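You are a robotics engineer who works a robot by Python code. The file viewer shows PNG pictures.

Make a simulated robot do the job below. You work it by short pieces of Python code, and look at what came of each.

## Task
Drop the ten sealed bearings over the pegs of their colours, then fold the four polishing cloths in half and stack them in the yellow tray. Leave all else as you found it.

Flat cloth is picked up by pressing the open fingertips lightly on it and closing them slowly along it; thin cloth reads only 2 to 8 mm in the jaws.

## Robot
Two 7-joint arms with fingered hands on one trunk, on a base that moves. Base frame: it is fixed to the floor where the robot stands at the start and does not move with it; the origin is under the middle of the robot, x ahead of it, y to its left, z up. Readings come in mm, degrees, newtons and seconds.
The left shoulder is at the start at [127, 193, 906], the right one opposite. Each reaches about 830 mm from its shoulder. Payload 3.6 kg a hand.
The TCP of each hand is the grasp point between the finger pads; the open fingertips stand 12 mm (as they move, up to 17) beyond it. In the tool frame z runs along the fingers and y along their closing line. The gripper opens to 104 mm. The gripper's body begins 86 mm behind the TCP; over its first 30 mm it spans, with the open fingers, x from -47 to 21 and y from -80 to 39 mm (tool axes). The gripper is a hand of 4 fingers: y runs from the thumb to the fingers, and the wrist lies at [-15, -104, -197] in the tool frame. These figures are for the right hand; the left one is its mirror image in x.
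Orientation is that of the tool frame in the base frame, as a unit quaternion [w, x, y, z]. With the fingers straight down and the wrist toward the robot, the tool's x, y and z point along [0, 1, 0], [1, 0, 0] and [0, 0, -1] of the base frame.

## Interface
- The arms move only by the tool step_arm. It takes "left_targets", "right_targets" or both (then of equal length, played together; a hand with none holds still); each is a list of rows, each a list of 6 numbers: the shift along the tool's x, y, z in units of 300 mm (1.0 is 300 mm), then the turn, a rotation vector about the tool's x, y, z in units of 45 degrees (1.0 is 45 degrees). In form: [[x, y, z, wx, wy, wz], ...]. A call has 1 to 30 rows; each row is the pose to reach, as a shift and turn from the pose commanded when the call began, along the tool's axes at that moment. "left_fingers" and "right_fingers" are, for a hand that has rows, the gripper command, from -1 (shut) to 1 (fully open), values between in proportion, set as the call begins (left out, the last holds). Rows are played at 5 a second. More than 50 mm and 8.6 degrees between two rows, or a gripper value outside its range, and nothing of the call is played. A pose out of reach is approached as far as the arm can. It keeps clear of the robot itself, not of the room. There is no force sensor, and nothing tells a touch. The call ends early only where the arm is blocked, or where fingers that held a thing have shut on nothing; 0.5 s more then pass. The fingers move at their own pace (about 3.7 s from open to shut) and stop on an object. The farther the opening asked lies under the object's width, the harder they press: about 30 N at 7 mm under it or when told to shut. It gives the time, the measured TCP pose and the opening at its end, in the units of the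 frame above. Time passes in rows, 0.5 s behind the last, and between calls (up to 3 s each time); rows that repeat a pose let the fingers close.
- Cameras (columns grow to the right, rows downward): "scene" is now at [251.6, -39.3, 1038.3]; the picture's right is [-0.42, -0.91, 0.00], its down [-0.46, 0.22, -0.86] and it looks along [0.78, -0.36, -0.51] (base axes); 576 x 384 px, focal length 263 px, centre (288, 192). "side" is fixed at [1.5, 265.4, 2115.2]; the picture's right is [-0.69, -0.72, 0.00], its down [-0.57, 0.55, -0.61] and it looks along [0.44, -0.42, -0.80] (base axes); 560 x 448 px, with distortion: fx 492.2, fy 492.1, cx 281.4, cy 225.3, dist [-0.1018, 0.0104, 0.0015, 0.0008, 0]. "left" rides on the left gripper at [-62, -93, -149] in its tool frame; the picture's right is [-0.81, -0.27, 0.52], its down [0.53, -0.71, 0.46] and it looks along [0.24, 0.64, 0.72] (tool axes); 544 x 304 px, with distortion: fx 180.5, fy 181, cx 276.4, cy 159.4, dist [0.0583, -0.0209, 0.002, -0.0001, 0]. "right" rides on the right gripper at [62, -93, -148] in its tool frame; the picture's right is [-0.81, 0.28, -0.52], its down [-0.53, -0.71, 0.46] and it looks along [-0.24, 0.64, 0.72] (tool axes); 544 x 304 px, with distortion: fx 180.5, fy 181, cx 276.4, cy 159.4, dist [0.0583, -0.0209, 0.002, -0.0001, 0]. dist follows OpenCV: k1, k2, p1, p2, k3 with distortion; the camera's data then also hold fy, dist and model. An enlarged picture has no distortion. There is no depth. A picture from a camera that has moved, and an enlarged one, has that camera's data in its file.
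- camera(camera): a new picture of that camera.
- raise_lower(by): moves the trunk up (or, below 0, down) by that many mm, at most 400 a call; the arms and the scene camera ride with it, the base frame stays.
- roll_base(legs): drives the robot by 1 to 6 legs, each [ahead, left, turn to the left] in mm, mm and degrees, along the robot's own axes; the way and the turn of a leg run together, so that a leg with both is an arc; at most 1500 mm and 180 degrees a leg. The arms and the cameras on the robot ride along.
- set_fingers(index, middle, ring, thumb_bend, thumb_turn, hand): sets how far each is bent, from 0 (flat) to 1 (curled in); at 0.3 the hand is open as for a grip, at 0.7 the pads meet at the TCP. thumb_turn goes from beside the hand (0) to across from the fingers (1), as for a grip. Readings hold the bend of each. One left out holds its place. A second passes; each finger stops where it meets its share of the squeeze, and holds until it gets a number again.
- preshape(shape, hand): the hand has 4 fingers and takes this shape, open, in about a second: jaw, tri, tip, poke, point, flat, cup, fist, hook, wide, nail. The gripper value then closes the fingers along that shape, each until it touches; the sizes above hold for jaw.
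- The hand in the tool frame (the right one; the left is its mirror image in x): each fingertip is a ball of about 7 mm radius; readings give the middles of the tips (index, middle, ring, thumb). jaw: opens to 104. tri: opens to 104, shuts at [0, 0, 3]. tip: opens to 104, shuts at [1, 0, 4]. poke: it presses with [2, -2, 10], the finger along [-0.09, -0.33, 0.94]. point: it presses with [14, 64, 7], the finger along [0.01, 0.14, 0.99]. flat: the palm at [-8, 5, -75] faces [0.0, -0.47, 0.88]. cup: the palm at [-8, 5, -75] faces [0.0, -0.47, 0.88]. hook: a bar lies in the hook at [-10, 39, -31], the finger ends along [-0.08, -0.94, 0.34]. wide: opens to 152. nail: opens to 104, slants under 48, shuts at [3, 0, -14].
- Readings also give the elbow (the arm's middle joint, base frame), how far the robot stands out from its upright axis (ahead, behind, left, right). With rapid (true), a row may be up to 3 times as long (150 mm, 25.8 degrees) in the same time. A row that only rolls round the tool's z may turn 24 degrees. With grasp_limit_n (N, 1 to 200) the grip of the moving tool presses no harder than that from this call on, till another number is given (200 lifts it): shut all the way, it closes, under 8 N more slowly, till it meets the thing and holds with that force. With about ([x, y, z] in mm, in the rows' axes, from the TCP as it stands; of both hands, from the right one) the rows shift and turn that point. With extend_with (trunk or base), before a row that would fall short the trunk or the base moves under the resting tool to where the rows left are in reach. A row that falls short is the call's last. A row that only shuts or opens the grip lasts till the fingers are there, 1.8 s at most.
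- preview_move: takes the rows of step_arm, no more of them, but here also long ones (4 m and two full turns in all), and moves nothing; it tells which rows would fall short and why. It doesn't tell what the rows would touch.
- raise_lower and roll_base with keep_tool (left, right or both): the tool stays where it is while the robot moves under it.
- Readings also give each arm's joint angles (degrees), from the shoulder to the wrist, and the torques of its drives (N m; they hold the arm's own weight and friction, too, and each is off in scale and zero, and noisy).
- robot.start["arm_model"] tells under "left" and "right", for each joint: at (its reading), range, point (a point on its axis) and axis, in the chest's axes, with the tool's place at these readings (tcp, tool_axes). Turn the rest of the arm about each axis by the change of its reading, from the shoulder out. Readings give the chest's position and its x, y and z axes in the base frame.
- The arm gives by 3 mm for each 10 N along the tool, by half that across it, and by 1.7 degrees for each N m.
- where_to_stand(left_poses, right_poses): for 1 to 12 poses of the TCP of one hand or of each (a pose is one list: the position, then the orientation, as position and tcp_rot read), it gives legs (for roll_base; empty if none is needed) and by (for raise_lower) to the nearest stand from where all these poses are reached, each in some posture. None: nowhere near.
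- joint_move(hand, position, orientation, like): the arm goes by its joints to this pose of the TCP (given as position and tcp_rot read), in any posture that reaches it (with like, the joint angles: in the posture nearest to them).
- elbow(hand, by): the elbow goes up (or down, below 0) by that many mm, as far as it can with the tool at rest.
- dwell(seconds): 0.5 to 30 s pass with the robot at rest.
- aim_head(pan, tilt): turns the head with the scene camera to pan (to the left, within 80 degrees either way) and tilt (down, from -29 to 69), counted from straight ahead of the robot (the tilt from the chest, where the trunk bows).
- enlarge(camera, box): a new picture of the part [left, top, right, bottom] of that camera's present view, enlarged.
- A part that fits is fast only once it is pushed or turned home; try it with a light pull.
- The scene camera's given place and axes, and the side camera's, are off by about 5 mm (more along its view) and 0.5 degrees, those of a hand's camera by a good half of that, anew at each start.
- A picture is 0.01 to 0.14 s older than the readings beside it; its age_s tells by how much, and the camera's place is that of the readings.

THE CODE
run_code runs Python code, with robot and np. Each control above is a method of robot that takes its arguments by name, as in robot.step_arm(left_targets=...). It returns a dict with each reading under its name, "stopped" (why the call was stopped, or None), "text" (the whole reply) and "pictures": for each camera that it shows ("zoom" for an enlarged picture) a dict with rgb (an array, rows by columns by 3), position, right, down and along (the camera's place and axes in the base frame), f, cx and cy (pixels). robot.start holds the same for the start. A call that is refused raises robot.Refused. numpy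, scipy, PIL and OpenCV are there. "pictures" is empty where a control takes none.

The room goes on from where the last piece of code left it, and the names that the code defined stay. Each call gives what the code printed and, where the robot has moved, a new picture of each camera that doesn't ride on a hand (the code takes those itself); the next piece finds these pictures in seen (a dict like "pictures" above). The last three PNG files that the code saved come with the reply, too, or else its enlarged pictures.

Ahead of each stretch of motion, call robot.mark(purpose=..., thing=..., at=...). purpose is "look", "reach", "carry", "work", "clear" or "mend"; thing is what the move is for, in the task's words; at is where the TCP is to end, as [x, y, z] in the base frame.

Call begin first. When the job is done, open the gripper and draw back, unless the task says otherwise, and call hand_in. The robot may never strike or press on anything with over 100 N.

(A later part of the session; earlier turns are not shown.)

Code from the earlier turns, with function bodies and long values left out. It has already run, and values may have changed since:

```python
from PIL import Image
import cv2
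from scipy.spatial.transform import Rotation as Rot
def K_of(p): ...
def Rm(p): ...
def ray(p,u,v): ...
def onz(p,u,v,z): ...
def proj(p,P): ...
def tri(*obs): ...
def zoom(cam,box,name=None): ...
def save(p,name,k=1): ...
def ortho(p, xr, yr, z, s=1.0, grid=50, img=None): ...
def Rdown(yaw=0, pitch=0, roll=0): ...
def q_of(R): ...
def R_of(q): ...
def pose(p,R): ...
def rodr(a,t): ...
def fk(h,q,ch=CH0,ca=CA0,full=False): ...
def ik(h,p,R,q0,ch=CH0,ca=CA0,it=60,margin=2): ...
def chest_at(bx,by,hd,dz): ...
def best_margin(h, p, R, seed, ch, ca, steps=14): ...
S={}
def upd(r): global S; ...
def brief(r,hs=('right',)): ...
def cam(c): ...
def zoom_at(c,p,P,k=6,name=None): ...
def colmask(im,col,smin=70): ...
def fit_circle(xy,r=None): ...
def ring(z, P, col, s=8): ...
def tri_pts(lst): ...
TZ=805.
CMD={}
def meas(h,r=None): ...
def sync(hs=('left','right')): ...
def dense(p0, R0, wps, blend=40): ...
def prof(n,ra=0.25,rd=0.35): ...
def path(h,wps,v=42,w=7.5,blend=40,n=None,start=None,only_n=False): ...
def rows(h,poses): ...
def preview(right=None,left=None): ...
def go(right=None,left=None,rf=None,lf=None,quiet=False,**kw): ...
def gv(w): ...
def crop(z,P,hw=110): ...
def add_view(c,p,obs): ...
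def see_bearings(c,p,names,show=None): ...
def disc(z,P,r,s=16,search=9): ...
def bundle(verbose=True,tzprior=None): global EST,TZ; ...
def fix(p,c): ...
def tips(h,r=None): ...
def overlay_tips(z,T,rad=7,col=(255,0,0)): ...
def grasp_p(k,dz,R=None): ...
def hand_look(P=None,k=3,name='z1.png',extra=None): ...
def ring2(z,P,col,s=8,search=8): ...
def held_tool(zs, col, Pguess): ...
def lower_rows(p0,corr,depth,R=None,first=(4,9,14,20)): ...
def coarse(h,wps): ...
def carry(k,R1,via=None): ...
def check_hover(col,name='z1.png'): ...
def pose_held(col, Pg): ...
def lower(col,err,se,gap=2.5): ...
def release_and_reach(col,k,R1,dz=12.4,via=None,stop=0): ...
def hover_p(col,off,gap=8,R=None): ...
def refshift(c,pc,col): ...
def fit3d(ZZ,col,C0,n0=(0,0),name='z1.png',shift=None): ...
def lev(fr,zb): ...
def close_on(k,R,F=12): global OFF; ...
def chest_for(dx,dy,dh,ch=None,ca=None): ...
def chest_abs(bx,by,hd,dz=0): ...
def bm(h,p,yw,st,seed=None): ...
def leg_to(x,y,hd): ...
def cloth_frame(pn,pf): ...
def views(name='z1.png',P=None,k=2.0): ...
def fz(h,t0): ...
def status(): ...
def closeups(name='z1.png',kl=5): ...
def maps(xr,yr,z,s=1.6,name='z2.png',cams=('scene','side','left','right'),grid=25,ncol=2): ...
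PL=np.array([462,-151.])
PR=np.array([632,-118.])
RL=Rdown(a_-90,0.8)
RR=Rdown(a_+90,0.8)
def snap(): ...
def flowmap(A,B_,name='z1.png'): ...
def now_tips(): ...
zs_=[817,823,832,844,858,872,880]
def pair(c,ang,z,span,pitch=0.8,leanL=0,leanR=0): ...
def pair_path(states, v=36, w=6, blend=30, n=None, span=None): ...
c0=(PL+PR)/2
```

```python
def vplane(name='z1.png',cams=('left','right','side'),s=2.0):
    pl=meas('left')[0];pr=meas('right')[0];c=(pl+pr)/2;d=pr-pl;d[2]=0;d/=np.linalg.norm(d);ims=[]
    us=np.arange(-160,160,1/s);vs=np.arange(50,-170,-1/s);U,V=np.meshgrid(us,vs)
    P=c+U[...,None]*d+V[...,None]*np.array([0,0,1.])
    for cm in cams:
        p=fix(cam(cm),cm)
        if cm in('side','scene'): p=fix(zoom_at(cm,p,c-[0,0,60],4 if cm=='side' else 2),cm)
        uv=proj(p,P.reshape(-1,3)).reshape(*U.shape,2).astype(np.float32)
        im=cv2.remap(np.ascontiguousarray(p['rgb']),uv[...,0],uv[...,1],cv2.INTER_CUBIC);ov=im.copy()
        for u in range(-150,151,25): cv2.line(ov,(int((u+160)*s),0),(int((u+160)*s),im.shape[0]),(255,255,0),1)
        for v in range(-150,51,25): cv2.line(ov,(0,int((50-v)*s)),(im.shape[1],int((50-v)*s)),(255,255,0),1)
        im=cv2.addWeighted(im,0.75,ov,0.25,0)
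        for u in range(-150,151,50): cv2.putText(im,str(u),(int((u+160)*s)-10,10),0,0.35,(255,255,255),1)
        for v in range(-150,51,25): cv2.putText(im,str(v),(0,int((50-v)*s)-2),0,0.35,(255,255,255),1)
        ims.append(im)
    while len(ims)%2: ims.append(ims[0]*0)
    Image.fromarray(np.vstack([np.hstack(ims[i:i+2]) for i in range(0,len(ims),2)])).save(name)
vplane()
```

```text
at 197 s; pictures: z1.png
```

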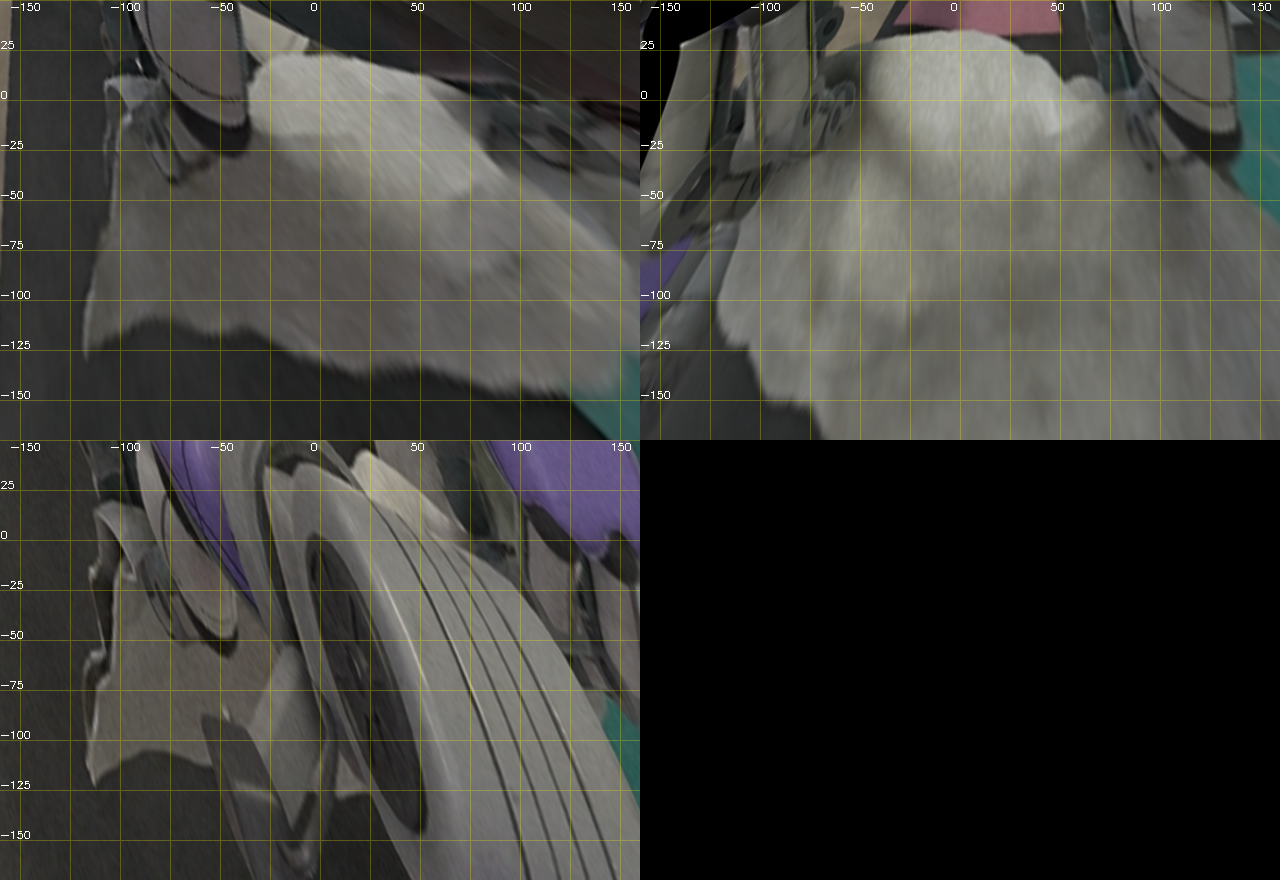

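```python
TC=np.array([839,-807.5]);TA=2.6;TU=np.array([np.cos(np.radians(TA)),np.sin(np.radians(TA))]);TV=np.array([-TU[1],TU[0]])
def legs_via(pts):
    global S
    keep=S['robot x, y, heading'];out=[]
    for p in pts:
        out.append(leg_to(*p));S['robot x, y, heading']=list(p)
    S['robot x, y, heading']=keep;return out
def drive(pts):
    b0=np.array(S['robot x, y, heading']);old={h:(CMD[h],meas(h)) for h in CMD}
    r=upd(robot.roll_base(legs=legs_via(pts)));brief(r,('left','right'));print('  base',r['robot x, y, heading']);sync();return r
c=(CMD['left'][0]+CMD['right'][0])/2
robot.mark(purpose='carry',thing='white polishing cloth',at=[915,-790,1005])
r=go(**pair_path([(c[0],c[1],1008,2.6)],v=20))
r=drive([(80,-745,12.2),(304,-765,12.2)]);status()
views('z1.png',k=1.3,P=(meas('left')[0]+meas('right')[0])/2-[0,0,120])
```

```text
t=197.8 | left p=[486.2, -148.8, 1007.9] w=0.0 q=[126, 16, -69, 98, 106, -74, -15] | right p=[659.3, -141.3, 1008.2] w=4.4 q=[128, 39, -72, 71, 114, -84, -45]
t=205.5 | left p=[730.7, -794.6, 1007.8] w=0.0 q=[126, 16, -69, 98, 106, -74, -15] | right p=[904.0, -786.5, 1007.9] w=4.4 q=[128, 39, -72, 71, 114, -84, -45]
  base [295.5, -773.0, 12.0]
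  left w 0.0 servo [0. 0. 0.] tips [[-5.8, 5.9, 3.4], [9.8, 7.3, 4.1], [27.4, 0.9, 1.2], [0.0, -9.8, 2.6]] elbow [627.0, -442.0, 1098.0]
  right w 4.4 servo [0. 0. 0.] tips [[6.3, 7.9, 3.3], [-9.6, 7.4, 3.7], [-27.8, 4.4, 0.5], [0.6, -5.8, 1.5]] elbow [709.0, -1060.0, 1103.0]
at 206 s; pictures: scene, side, z1.png
```

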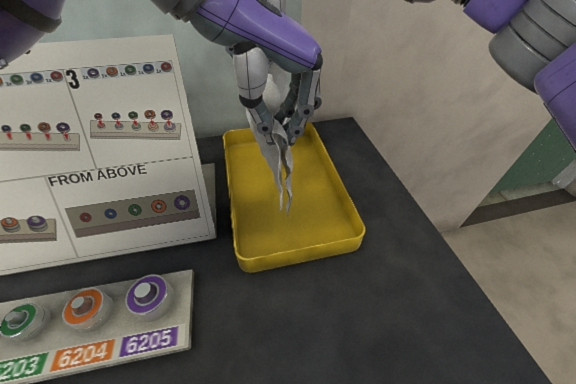

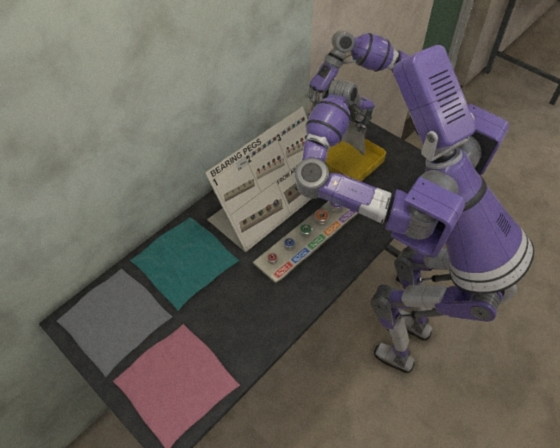

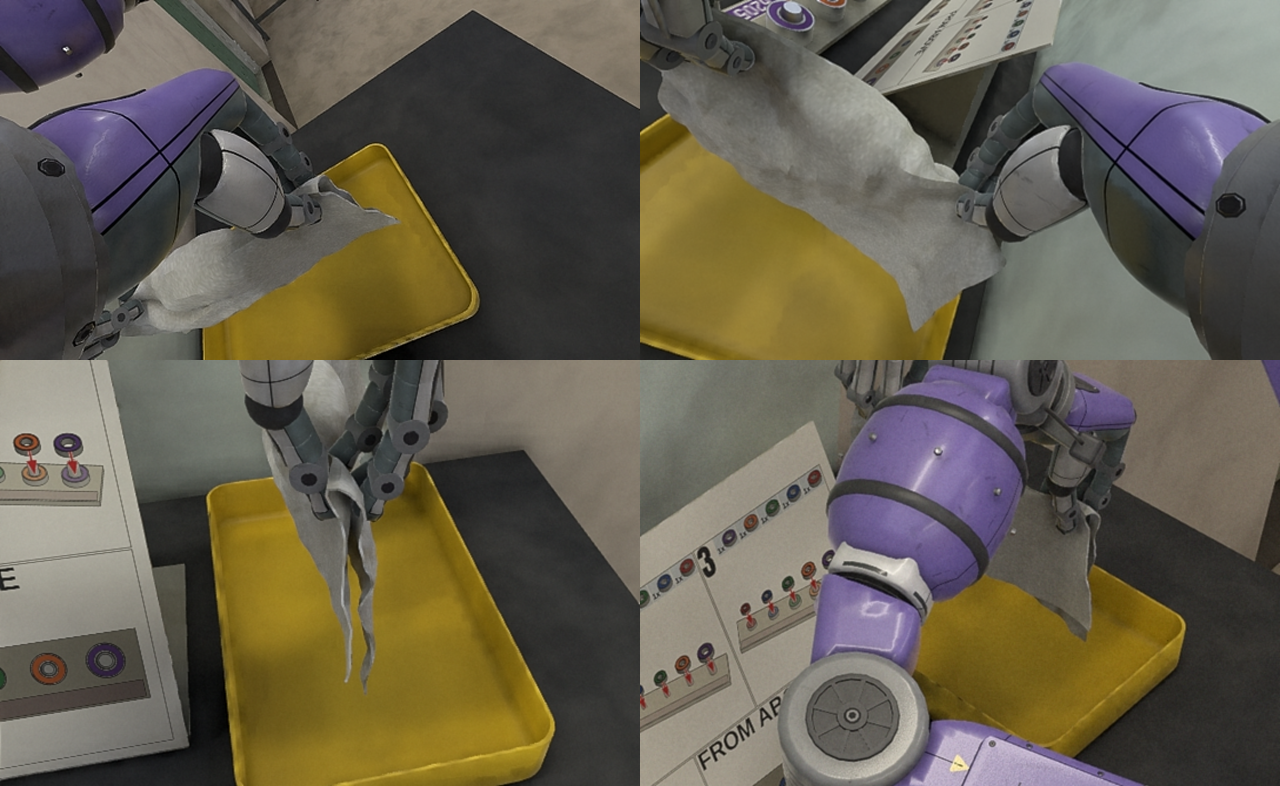

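```python
maps((640,1040),(-950,-670),847,1.7,'z1.png',cams=('scene','left','right'),grid=50,ncol=3)
FL=TZ+2.5
def tp(u,v,z,ang=None): 
    c=TC+u*TU+v*TV;return (c[0],c[1],z,TA if ang is None else ang)
U0=-10
lay1=[tp(U0,35,FL+150),tp(U0,68,FL+132)]
lay2=[tp(U0,62,FL+116),tp(U0,34,FL+98),tp(U0,5,FL+70)]
lay3=[tp(U0,-25,FL+38),tp(U0,-42,FL+18)]
r=preview(**pair_path(lay1+lay2+lay3,v=25,blend=15))
save(cam('left'),'z2.png',2)
```

```text
every row is in reach
left fingertips at the last pose, as now bent (base frame): [[738.0, -860.0, 819.0], [754.0, -861.0, 819.0], [772.0, -854.0, 822.0], [743.0, -844.0, 820.0]]
right fingertips at the last pose, as now bent (base frame): [[911.0, -838.0, 820.0], [927.0, -838.0, 819.0], [945.0, -841.0, 823.0], [917.0, -853.0, 821.0]]
at 206 s; pictures: scene, side, z1.png, z2.png
```

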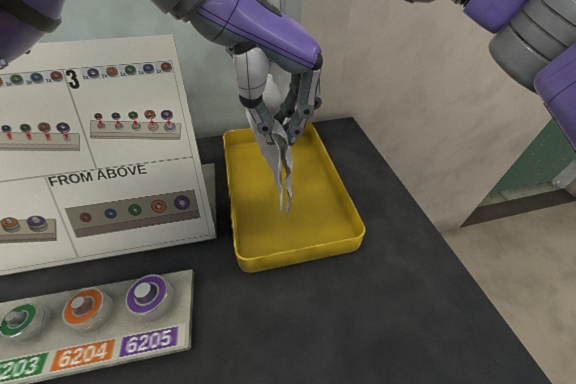

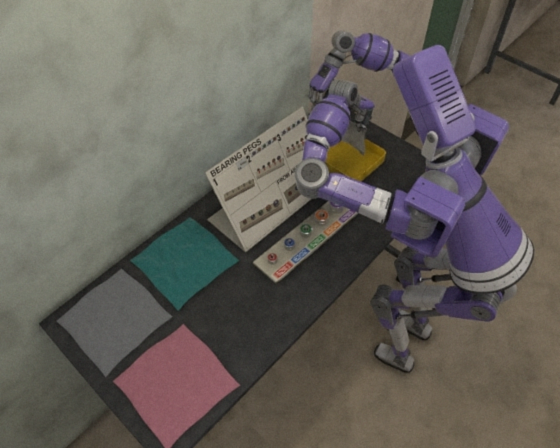

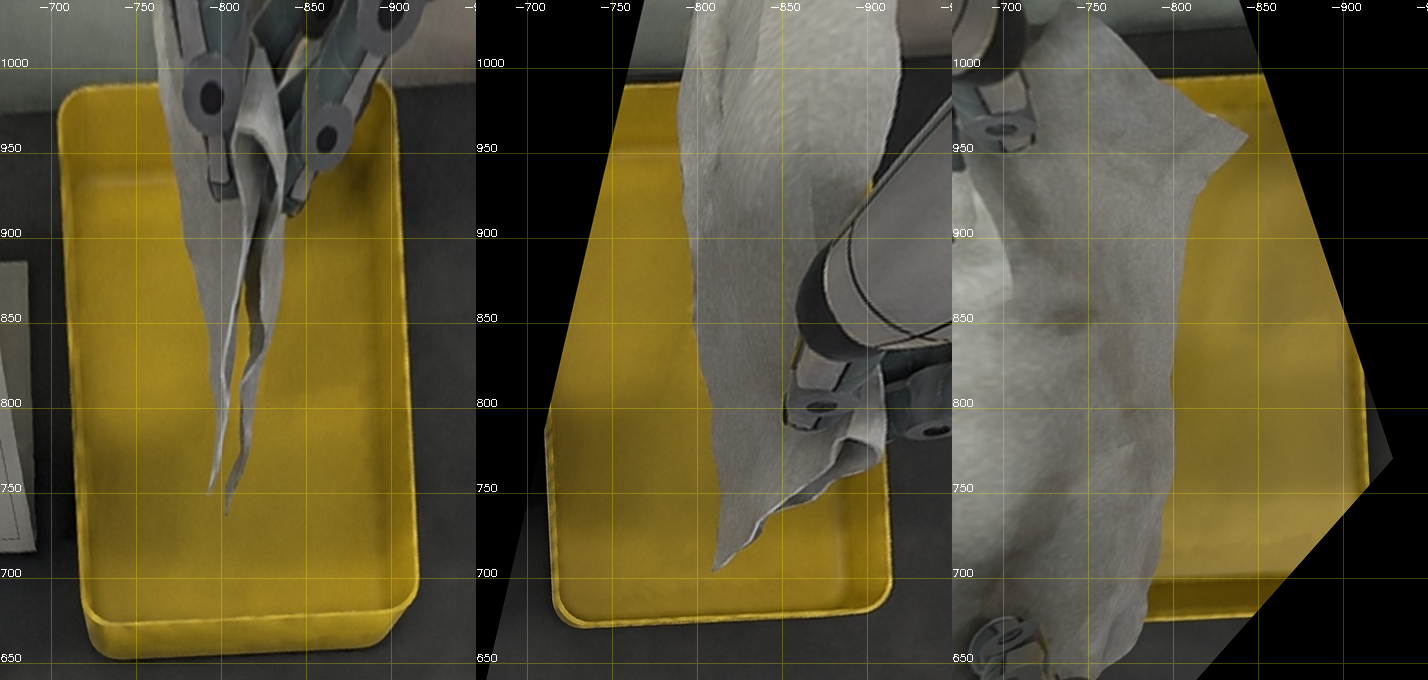

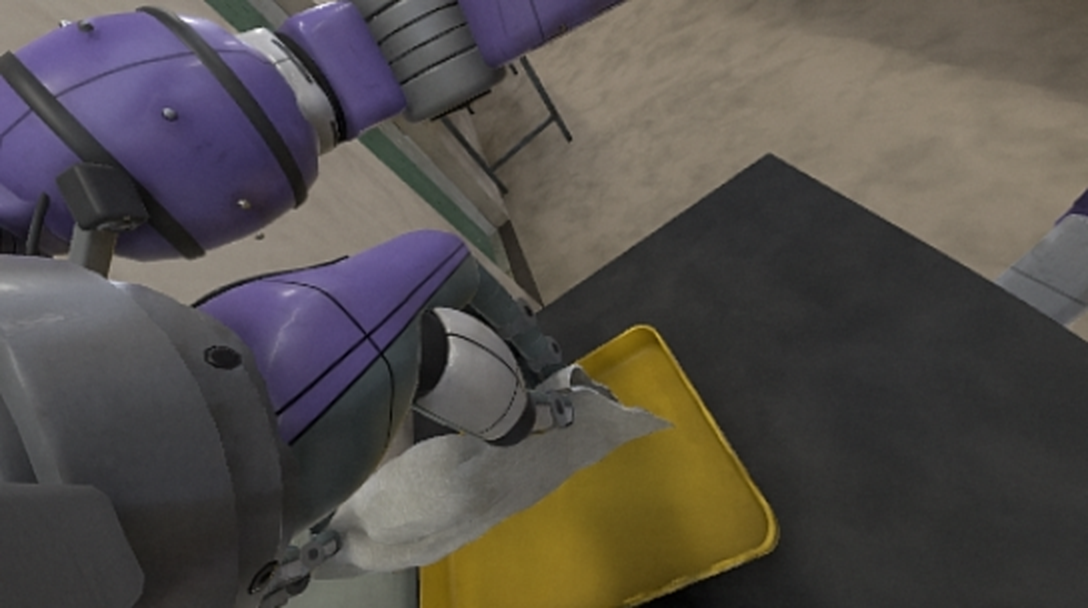

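```python
TC=np.array([836,-809.]);U0=-18
lay1=[tp(U0,-95,1005),tp(U0,-132,975),tp(U0,-126,940),tp(U0,-85,918),tp(U0,-35,888)]
lay2=[tp(U0,20,858),tp(U0,42,FL+18)]
r=preview(**pair_path(lay1+lay2,v=28,blend=20))
assert 'every row' in r['text']
robot.mark(purpose='carry',thing='white polishing cloth',at=[905,-763,823])
r=go(**pair_path(lay1,v=28,blend=20));status()
views('z1.png',k=1.3,P=np.r_[TC,850])
```

```text
every row is in reach
left fingertips at the last pose, as now bent (base frame): [[723.0, -778.0, 819.0], [739.0, -779.0, 819.0], [757.0, -772.0, 822.0], [729.0, -762.0, 820.0]]
right fingertips at the last pose, as now bent (base frame): [[896.0, -756.0, 820.0], [912.0, -756.0, 819.0], [930.0, -759.0, 823.0], [902.0, -771.0, 821.0]]
t=209.6 | left p=[733.2, -848.7, 887.8] w=0.0 q=[124, 11, -89, 98, 100, -54, -15] | right p=[906.0, -840.6, 888.7] w=4.4 q=[114, 48, -72, 77, 112, -76, -55]
  left w 0.0 servo [ 0.2  0.  -0.2] tips [[-5.8, 5.9, 3.4], [9.8, 7.3, 4.1], [27.4, 0.9, 1.2], [0.0, -9.8, 2.6]] elbow [639.0, -471.0, 1078.0]
  right w 4.4 servo [-0.3  0.2  0.6] tips [[6.3, 7.9, 3.3], [-9.6, 7.4, 3.7], [-27.8, 4.4, 0.5], [0.6, -5.8, 1.5]] elbow [687.0, -1106.0, 1045.0]
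at 210 s; pictures: scene, side, z1.png
```

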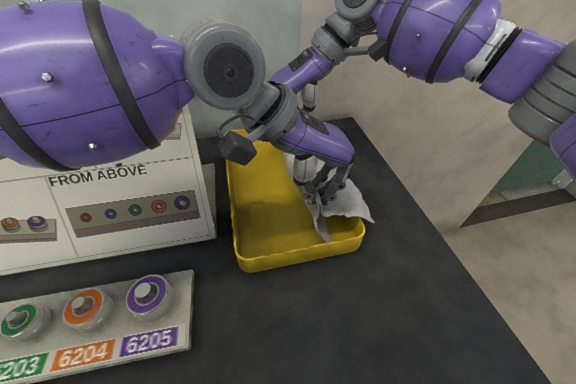

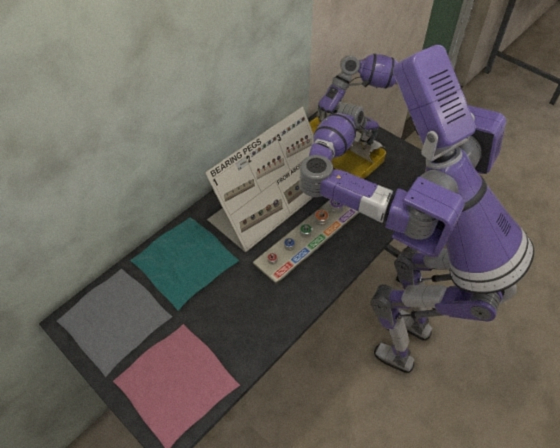

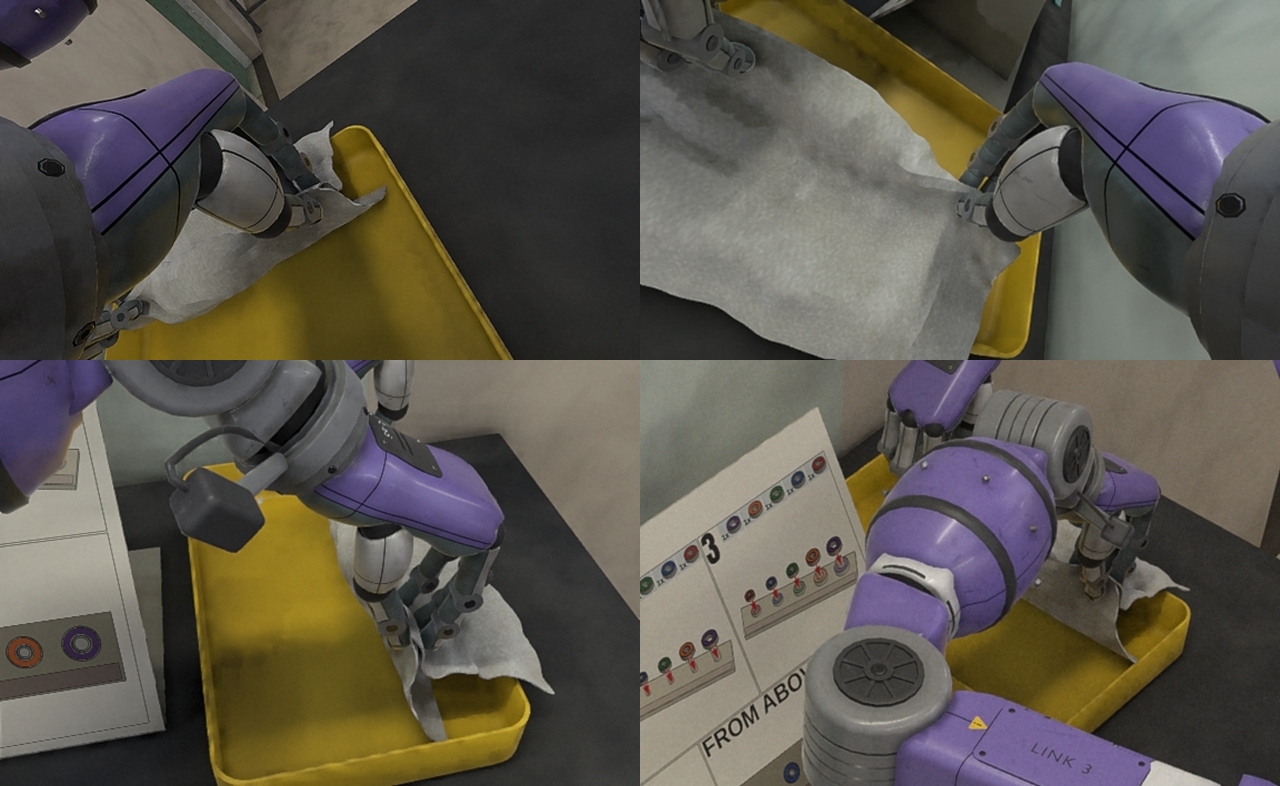

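```python
lay2=[tp(U0,18,866),tp(U0,44,FL+19)]
r=go(**pair_path(lay2,v=18,blend=20));status()
views('z1.png',k=1.3,P=np.r_[TC,830])
maps((640,1040),(-950,-670),FL+4,1.7,'z2.png',cams=('scene','left','right'),grid=50,ncol=3)
```

```text
t=212.0 | left p=[729.8, -770.1, 823.3] w=0.0 q=[117, 24, -92, 104, 98, -51, -24] | right p=[903.0, -761.9, 823.4] w=4.4 q=[110, 39, -76, 75, 107, -66, -52]
  left w 0.0 servo [ 0.4 -0.3 -0.3] tips [[-5.8, 5.9, 3.4], [9.8, 7.3, 4.1], [27.4, 0.9, 1.2], [0.0, -9.8, 2.6]] elbow [607.0, -406.0, 1039.0]
  right w 4.4 servo [ 0.3  0.  -0.3] tips [[6.3, 7.9, 3.3], [-9.6, 7.4, 3.7], [-27.8, 4.4, 0.5], [0.6, -5.8, 1.5]] elbow [706.0, -1060.0, 1016.0]
at 212 s; pictures: scene, side, z1.png, z2.png
```

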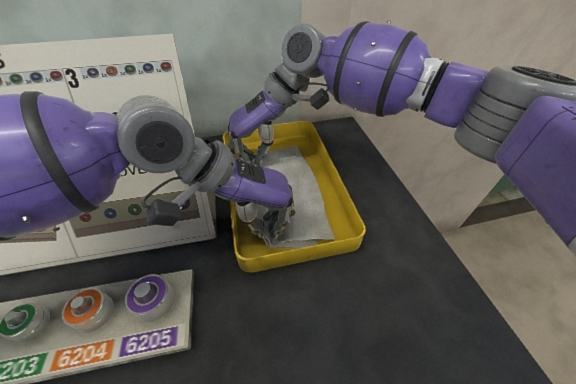

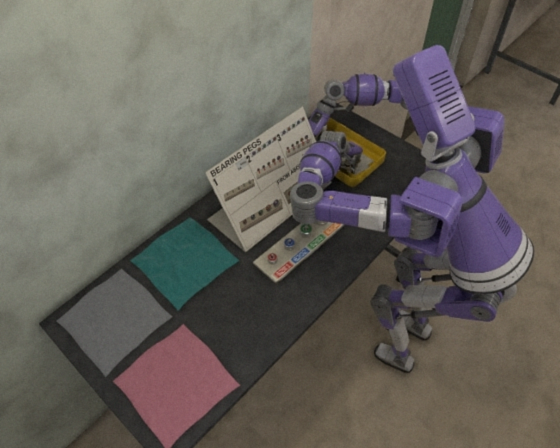

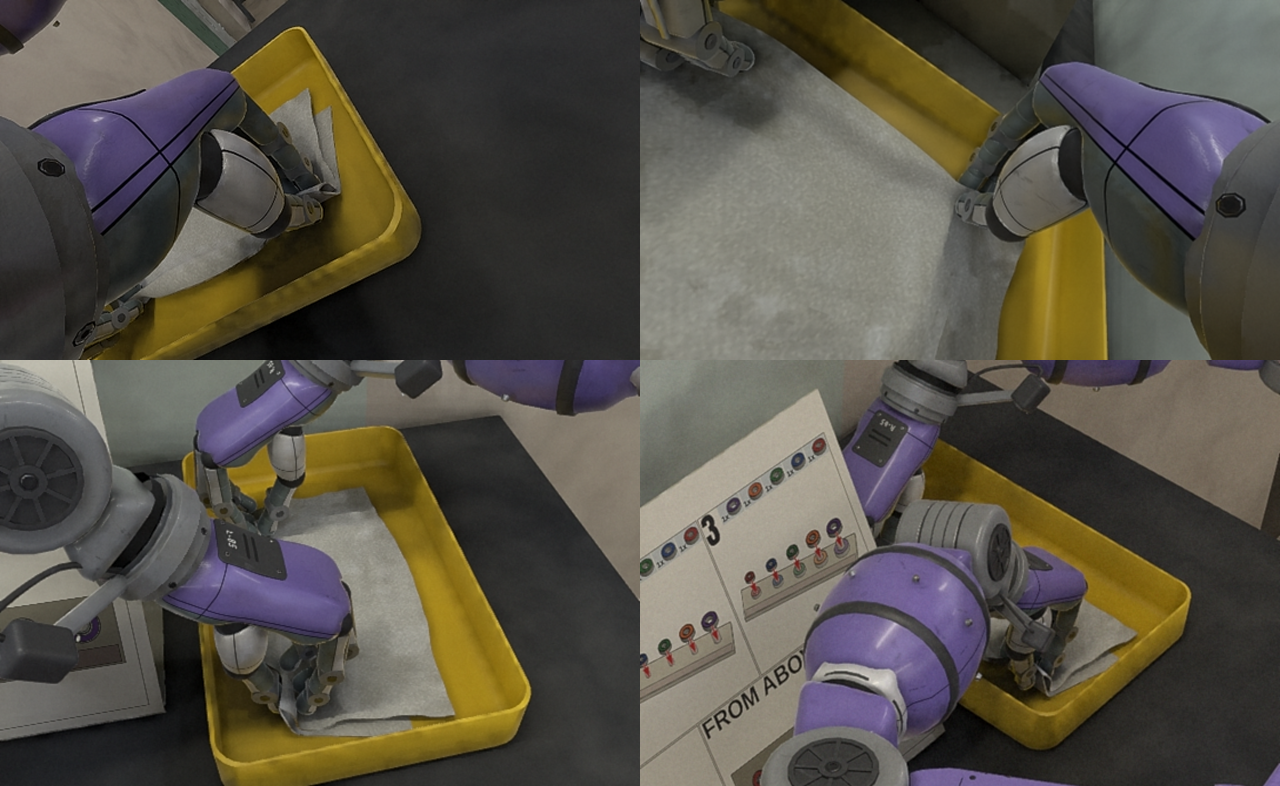

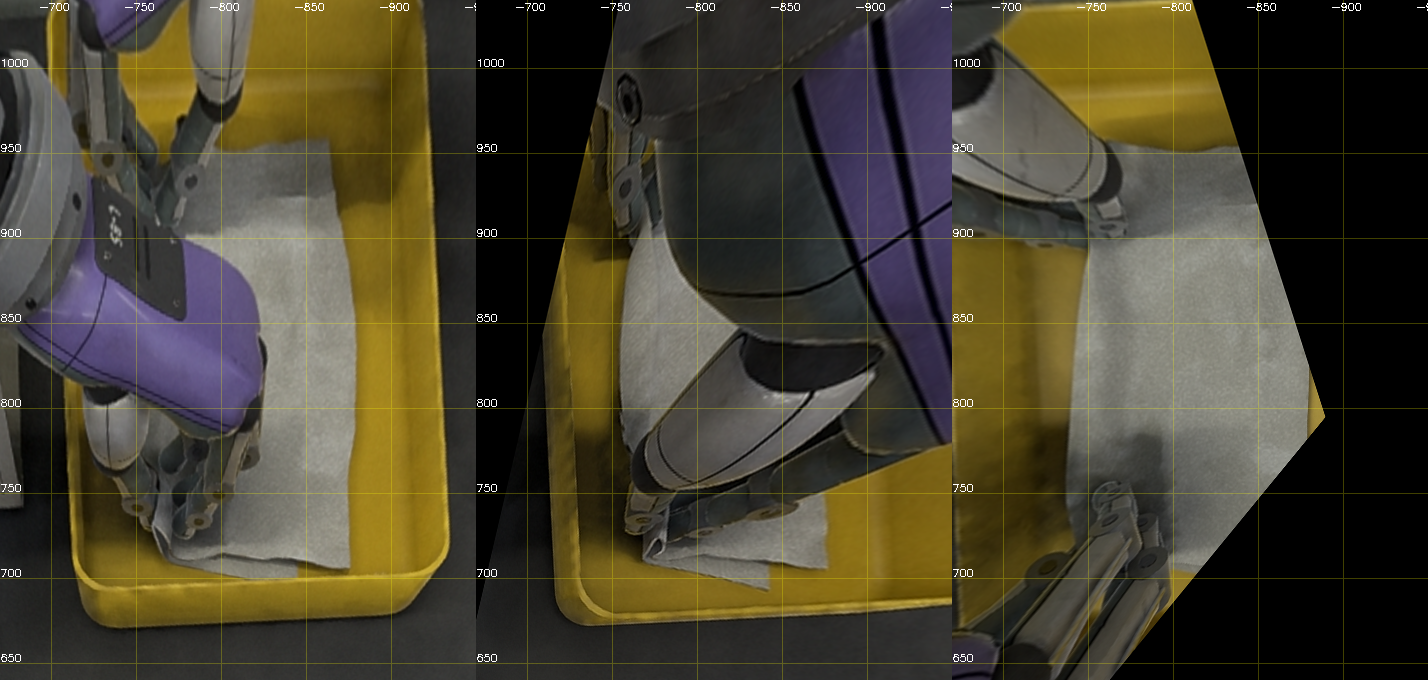

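```python
robot.mark(purpose='mend',thing='white polishing cloth',at=[908,-878,925])
r=go(**pair_path([tp(U0,10,FL+62),tp(U0,-35,FL+104),tp(U0,-72,FL+123)],v=22,blend=20));status()
views('z1.png',k=1.3,P=np.r_[TC-[0,50],850])
```

```text
t=214.4 | left p=[734.9, -886.2, 927.9] w=0.0 q=[129, 4, -87, 92, 103, -57, -13] | right p=[908.2, -878.2, 928.4] w=4.4 q=[118, 51, -71, 75, 115, -82, -57]
  left w 0.0 servo [ 0.3 -0.5  0.3] tips [[-5.8, 5.9, 3.4], [9.8, 7.3, 4.1], [27.4, 0.9, 1.2], [0.0, -9.8, 2.6]] elbow [647.0, -507.0, 1103.0]
  right w 4.4 servo [ 0.3 -0.4  0.7] tips [[6.3, 7.9, 3.3], [-9.6, 7.4, 3.7], [-27.8, 4.4, 0.5], [0.6, -5.8, 1.5]] elbow [679.0, -1120.0, 1062.0]
at 215 s; pictures: scene, side, z1.png
```

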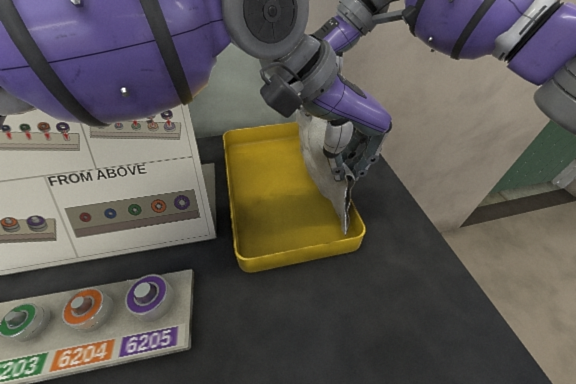

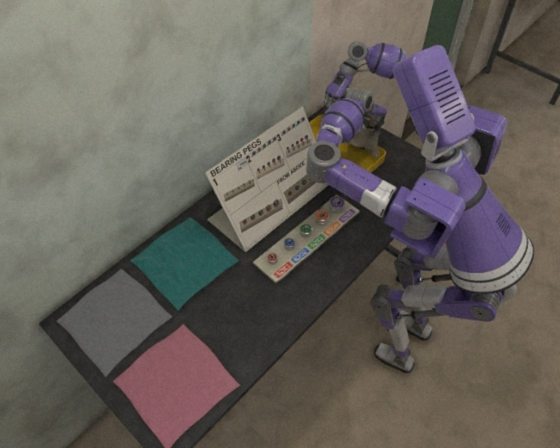

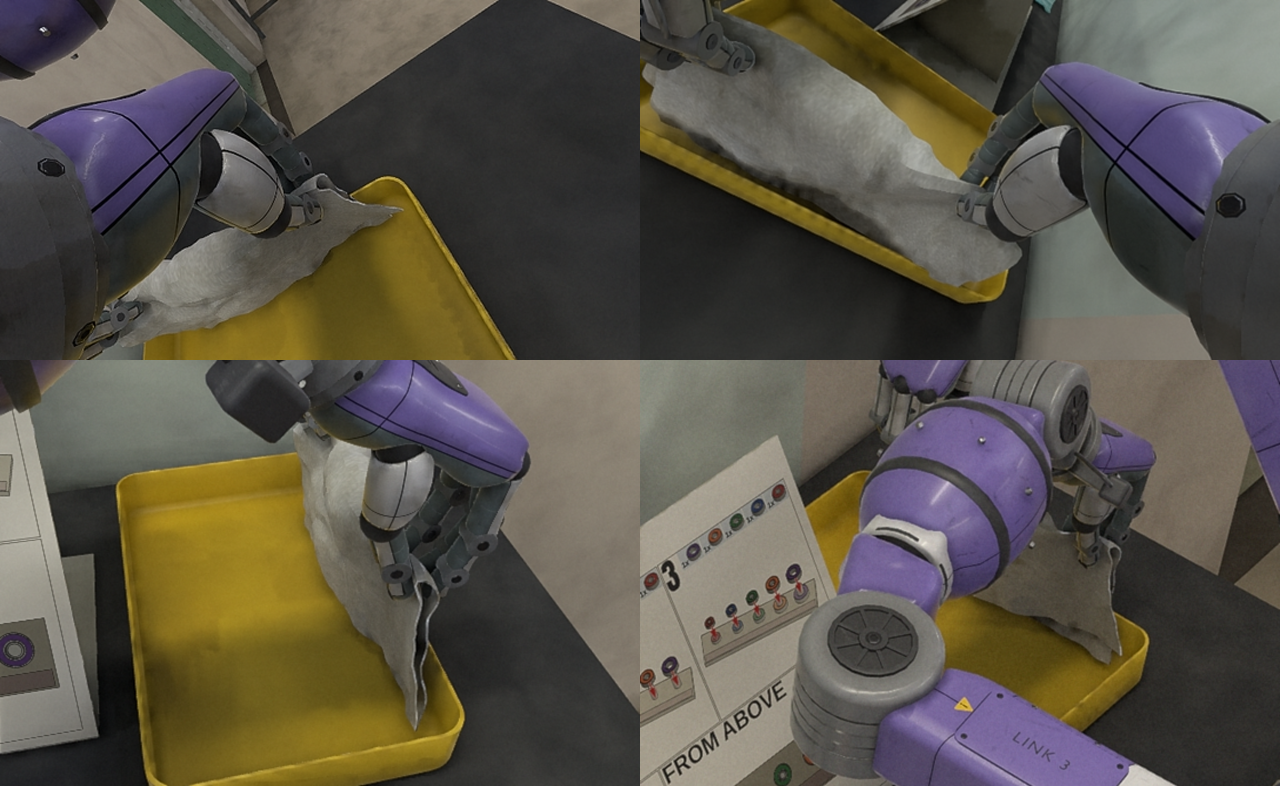

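```python
robot.mark(purpose='carry',thing='white polishing cloth',at=[905,-762,823])
U0=-14
LAY=lambda z0,U0: [tp(U0,-63,z0+110),tp(U0,-38,z0+94),tp(U0,0,z0+65),tp(U0,29,z0+37),tp(U0,44,z0+18)]
r=go(**pair_path(LAY(FL,U0),v=15,blend=15));status()
views('z1.png',k=1.3,P=np.r_[TC,830])
maps((640,1040),(-950,-670),FL+4,1.7,'z2.png',cams=('scene','left','right'),grid=50,ncol=3)
```

```text
t=218.4 | left p=[733.6, -769.9, 822.3] w=0.0 q=[118, 24, -93, 103, 99, -51, -25] | right p=[907.1, -762.1, 822.9] w=4.4 q=[109, 38, -75, 74, 107, -67, -53]
  left w 0.0 servo [ 0.2 -0.3 -0.3] tips [[-5.8, 5.9, 3.4], [9.8, 7.3, 4.1], [27.4, 0.9, 1.2], [0.0, -10.1, 4.0]] elbow [608.0, -407.0, 1042.0]
  right w 4.4 servo [ 0.4 -0.4  0.2] tips [[6.3, 7.9, 3.3], [-9.6, 7.4, 3.7], [-27.8, 4.4, 0.5], [0.6, -5.8, 1.5]] elbow [706.0, -1056.0, 1015.0]
at 218 s; pictures: scene, side, z1.png, z2.png
```

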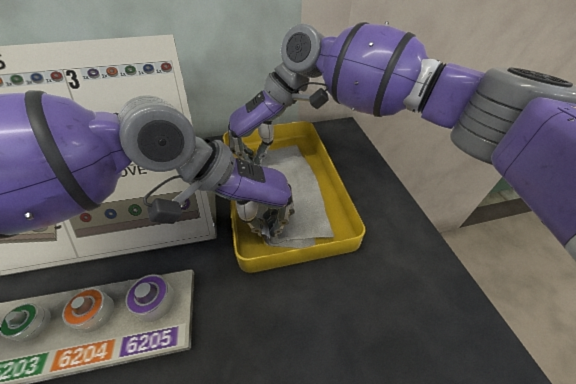

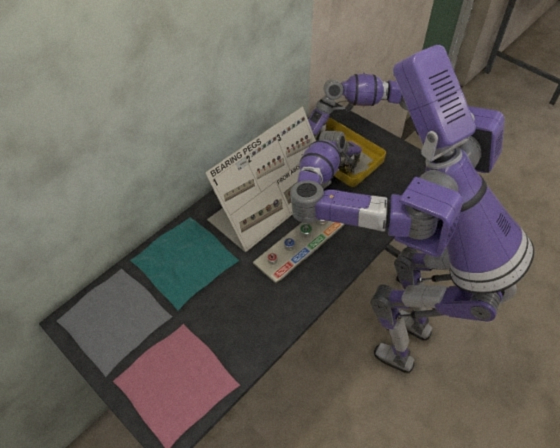

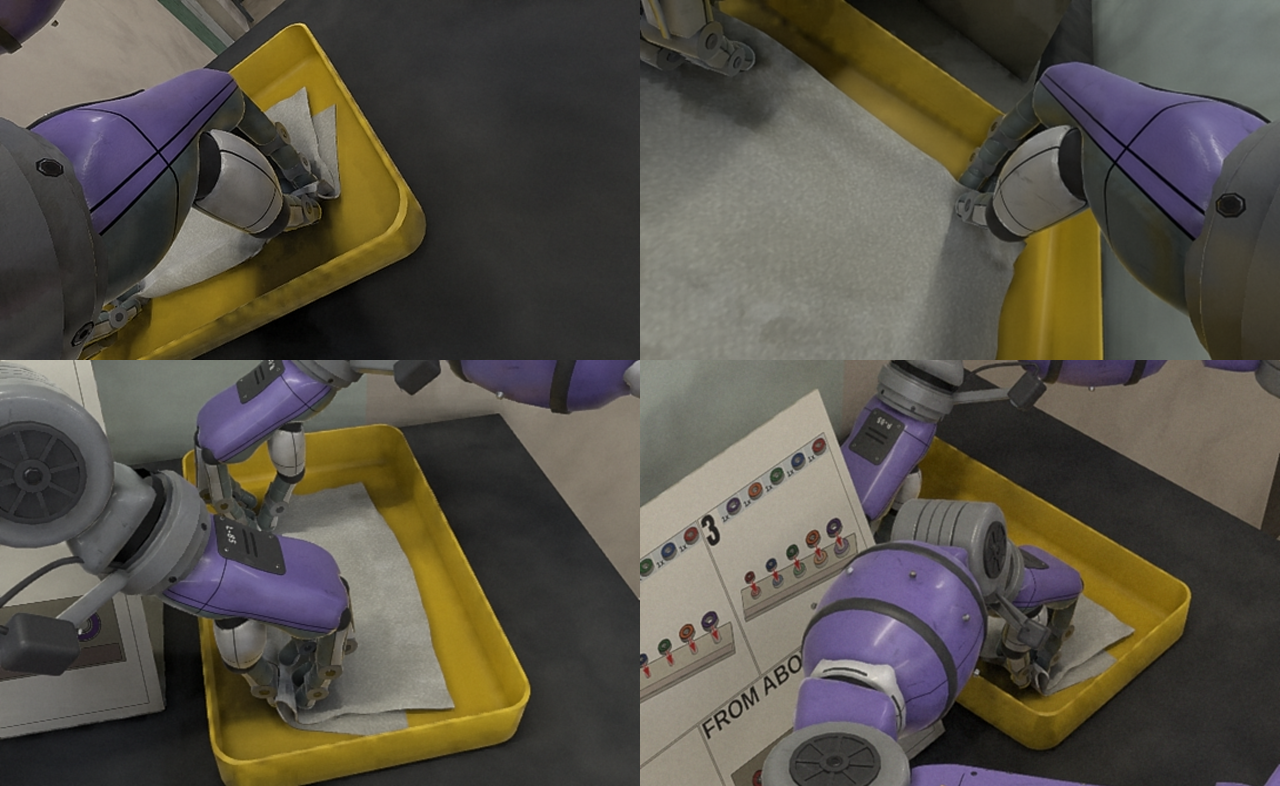

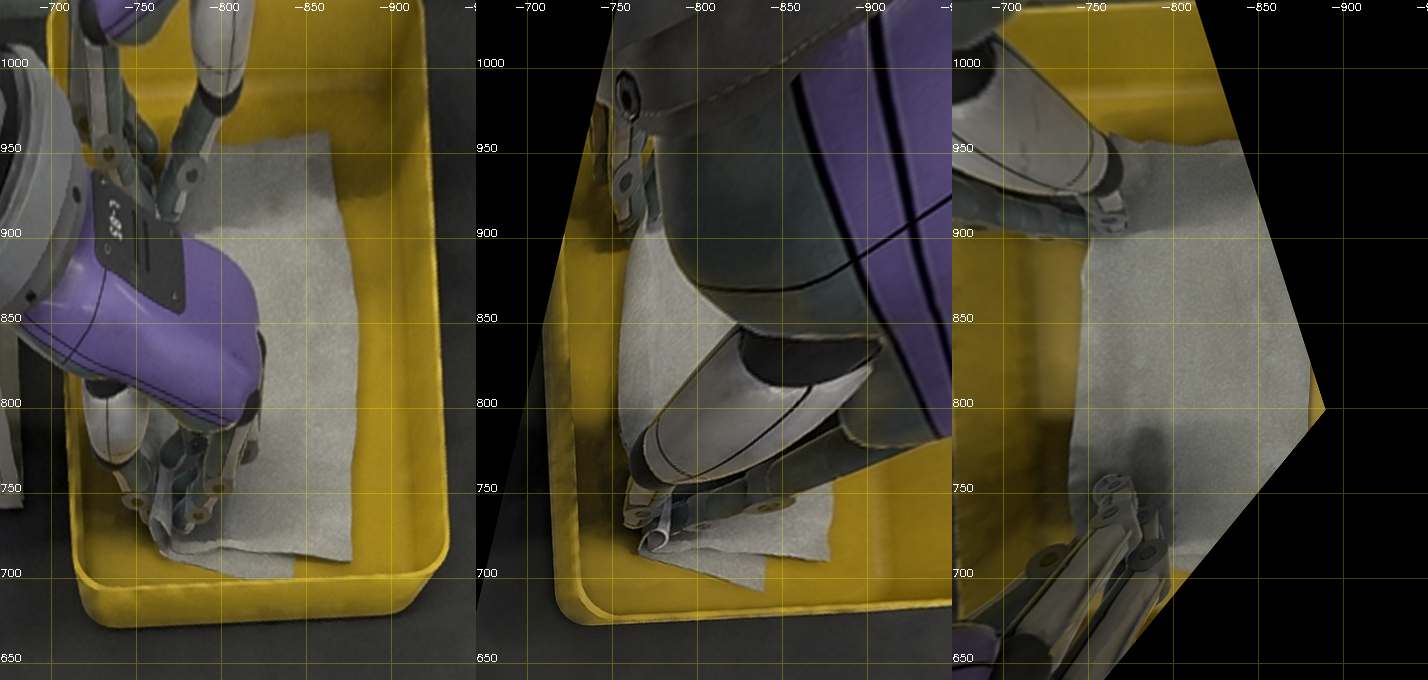

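```python
robot.mark(purpose='clear',thing='white polishing cloth',at=[908,-800,865])
pp=pair_path([tp(U0,40,FL+45),tp(U0,8,FL+60)],v=16,blend=12)
L0,R0_=CMD['left'],CMD['right']
r=go(left=[L0]*2+[(L0[0]+[0,-3,2],L0[1])]+pp['left'],right=[R0_]*2+[(R0_[0]+[0,-3,2],R0_[1])]+pp['right'],lf=gv(28),rf=gv(28),grasp_limit_n=200);status()
views('z1.png',k=1.3,P=np.r_[TC,830])
maps((640,1040),(-950,-670),FL+3,1.7,'z2.png',cams=('scene','left','right'),grid=50,ncol=3)
```

```text
t=221.5 | left p=[735.1, -806.1, 865.0] w=28.2 q=[122, 18, -90, 101, 100, -54, -20] | right p=[908.2, -797.8, 864.8] w=26.0 q=[113, 43, -74, 76, 110, -72, -53]
  left w 28.2 servo [ 0.1 -0.5  0.4] tips [[-6.6, 21.7, 3.6], [11.4, 20.8, 4.1], [26.4, 21.4, 0.5], [0.2, -22.4, 2.9]] elbow [625.0, -435.0, 1063.0]
  right w 26.0 servo [-0.1 -0.1  0.1] tips [[6.1, 21.3, 3.8], [-9.9, 20.9, 3.5], [-27.9, 21.8, -0.8], [0.7, -22.2, 3.7]] elbow [699.0, -1080.0, 1036.0]
at 221 s; pictures: scene, side, z1.png, z2.png
```

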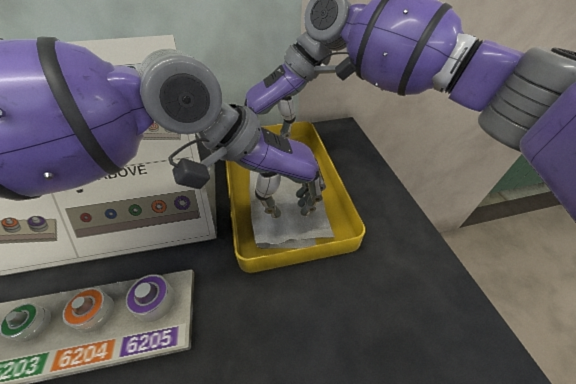

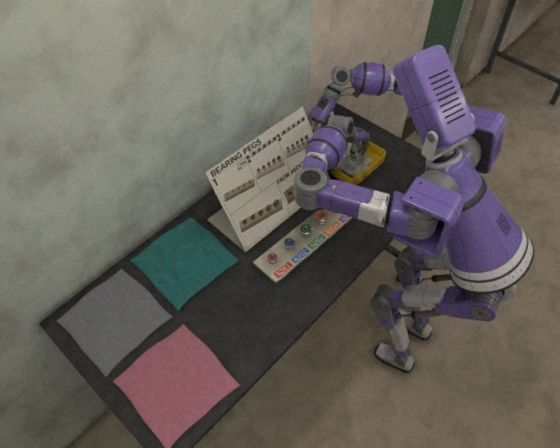

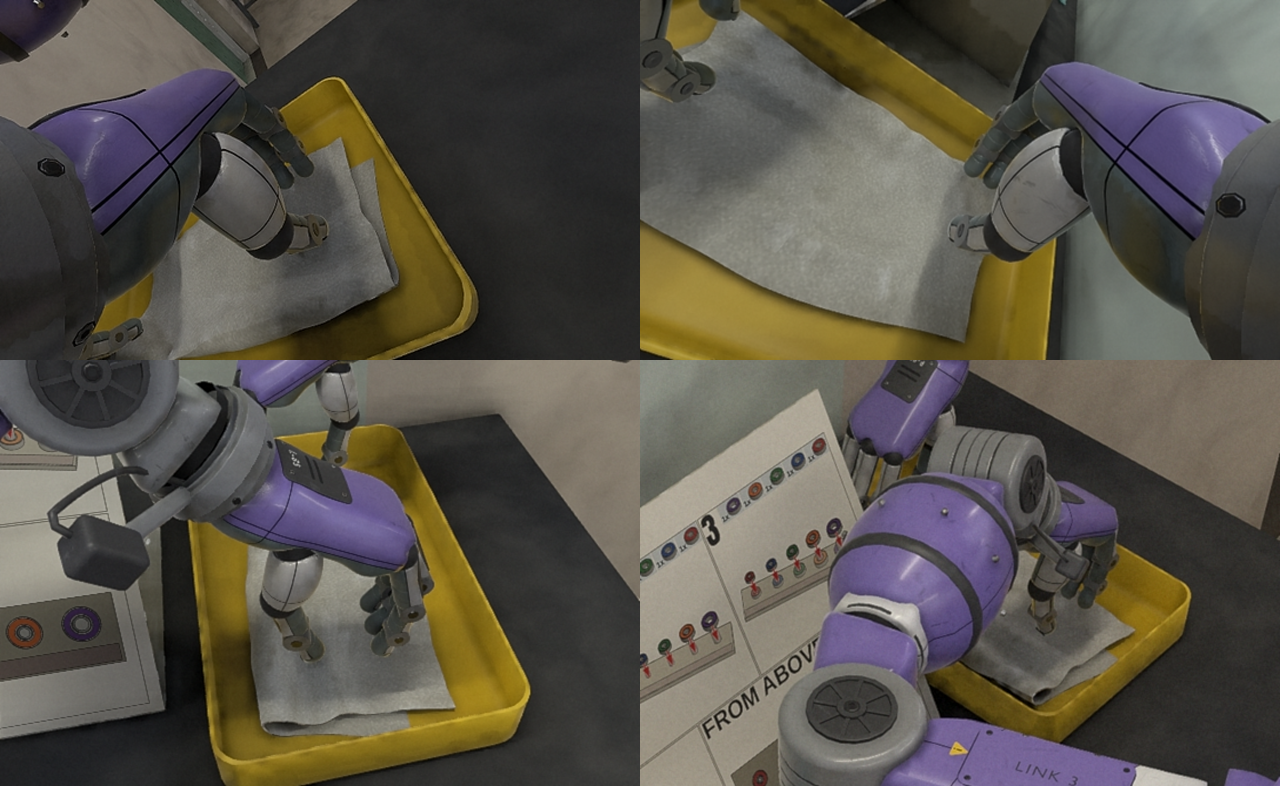

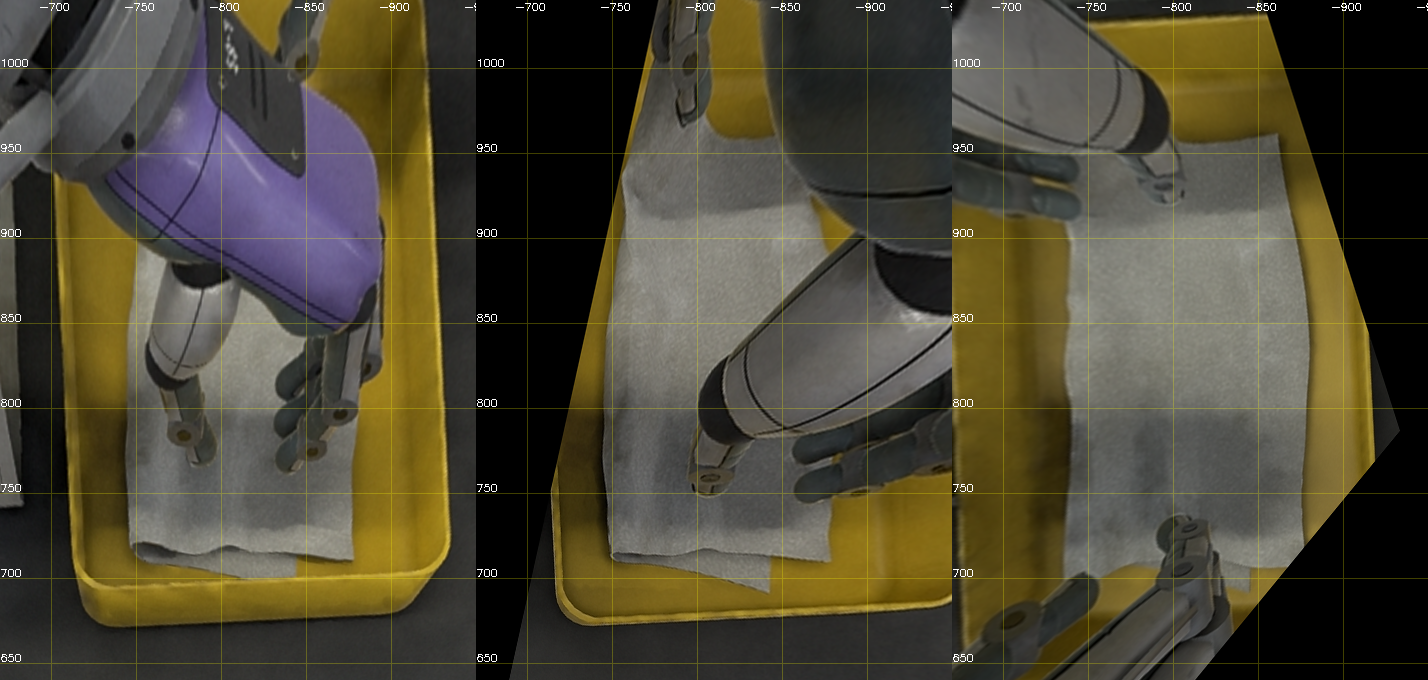

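```python
ims=[]
for c,P,k in (('right',[945,-780,812],4),('left',[945,-775,812],6),('right',[900,-870,806],3.5),('left',[712,-790,808],3.5)):
    z=zoom_at(c,fix(cam(c),c),P,k);ims.append(cv2.resize(z['rgb'],(680,384),interpolation=cv2.INTER_CUBIC))
Image.fromarray(np.vstack([np.hstack(ims[:2]),np.hstack(ims[2:])])).save('z1.png')
def zscan(P,zs,ca='left',cb='right',hw=18):
    pa=fix(zoom_at(ca,fix(cam(ca),ca),P,5),ca);pb=fix(zoom_at(cb,fix(cam(cb),cb),P,5),cb);out=[]
    for zz in zs:
        g=[]
        for p in (pa,pb):
            a=cv2.cvtColor(ortho(p,(P[0]-hw,P[0]+hw),(P[1]-hw,P[1]+hw),zz,3,0),cv2.COLOR_RGB2GRAY).astype(np.float32)
            g.append(cv2.GaussianBlur(a,(0,0),2)-cv2.GaussianBlur(a,(0,0),10))
        sc=cv2.matchTemplate(g[0],g[1][9:-9,:][:,4:-4],cv2.TM_CCOEFF_NORMED);k=np.unravel_index(sc[:,4].argmax(),sc[:,4].shape)
        out.append(sc[:,4].max())
    out=np.array(out);return zs[out.argmax()],out.max().round(2)
for P in ([850,-800,810],[850,-775,810],[900,-820,808],[800,-785,810],[900,-785,810]): print(P,zscan(P,np.arange(802,826,0.5)))
```

```text
[850, -800, 810] (np.float64(806.5), np.float32(0.7))
[850, -775, 810] (np.float64(820.0), np.float32(0.18))
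[900, -820, 808] (np.float64(807.5), np.float32(0.72))
[800, -785, 810] (np.float64(805.5), np.float32(0.17))
[900, -785, 810] (np.float64(810.5), np.float32(0.61))
at 221 s; pictures: z1.png
```

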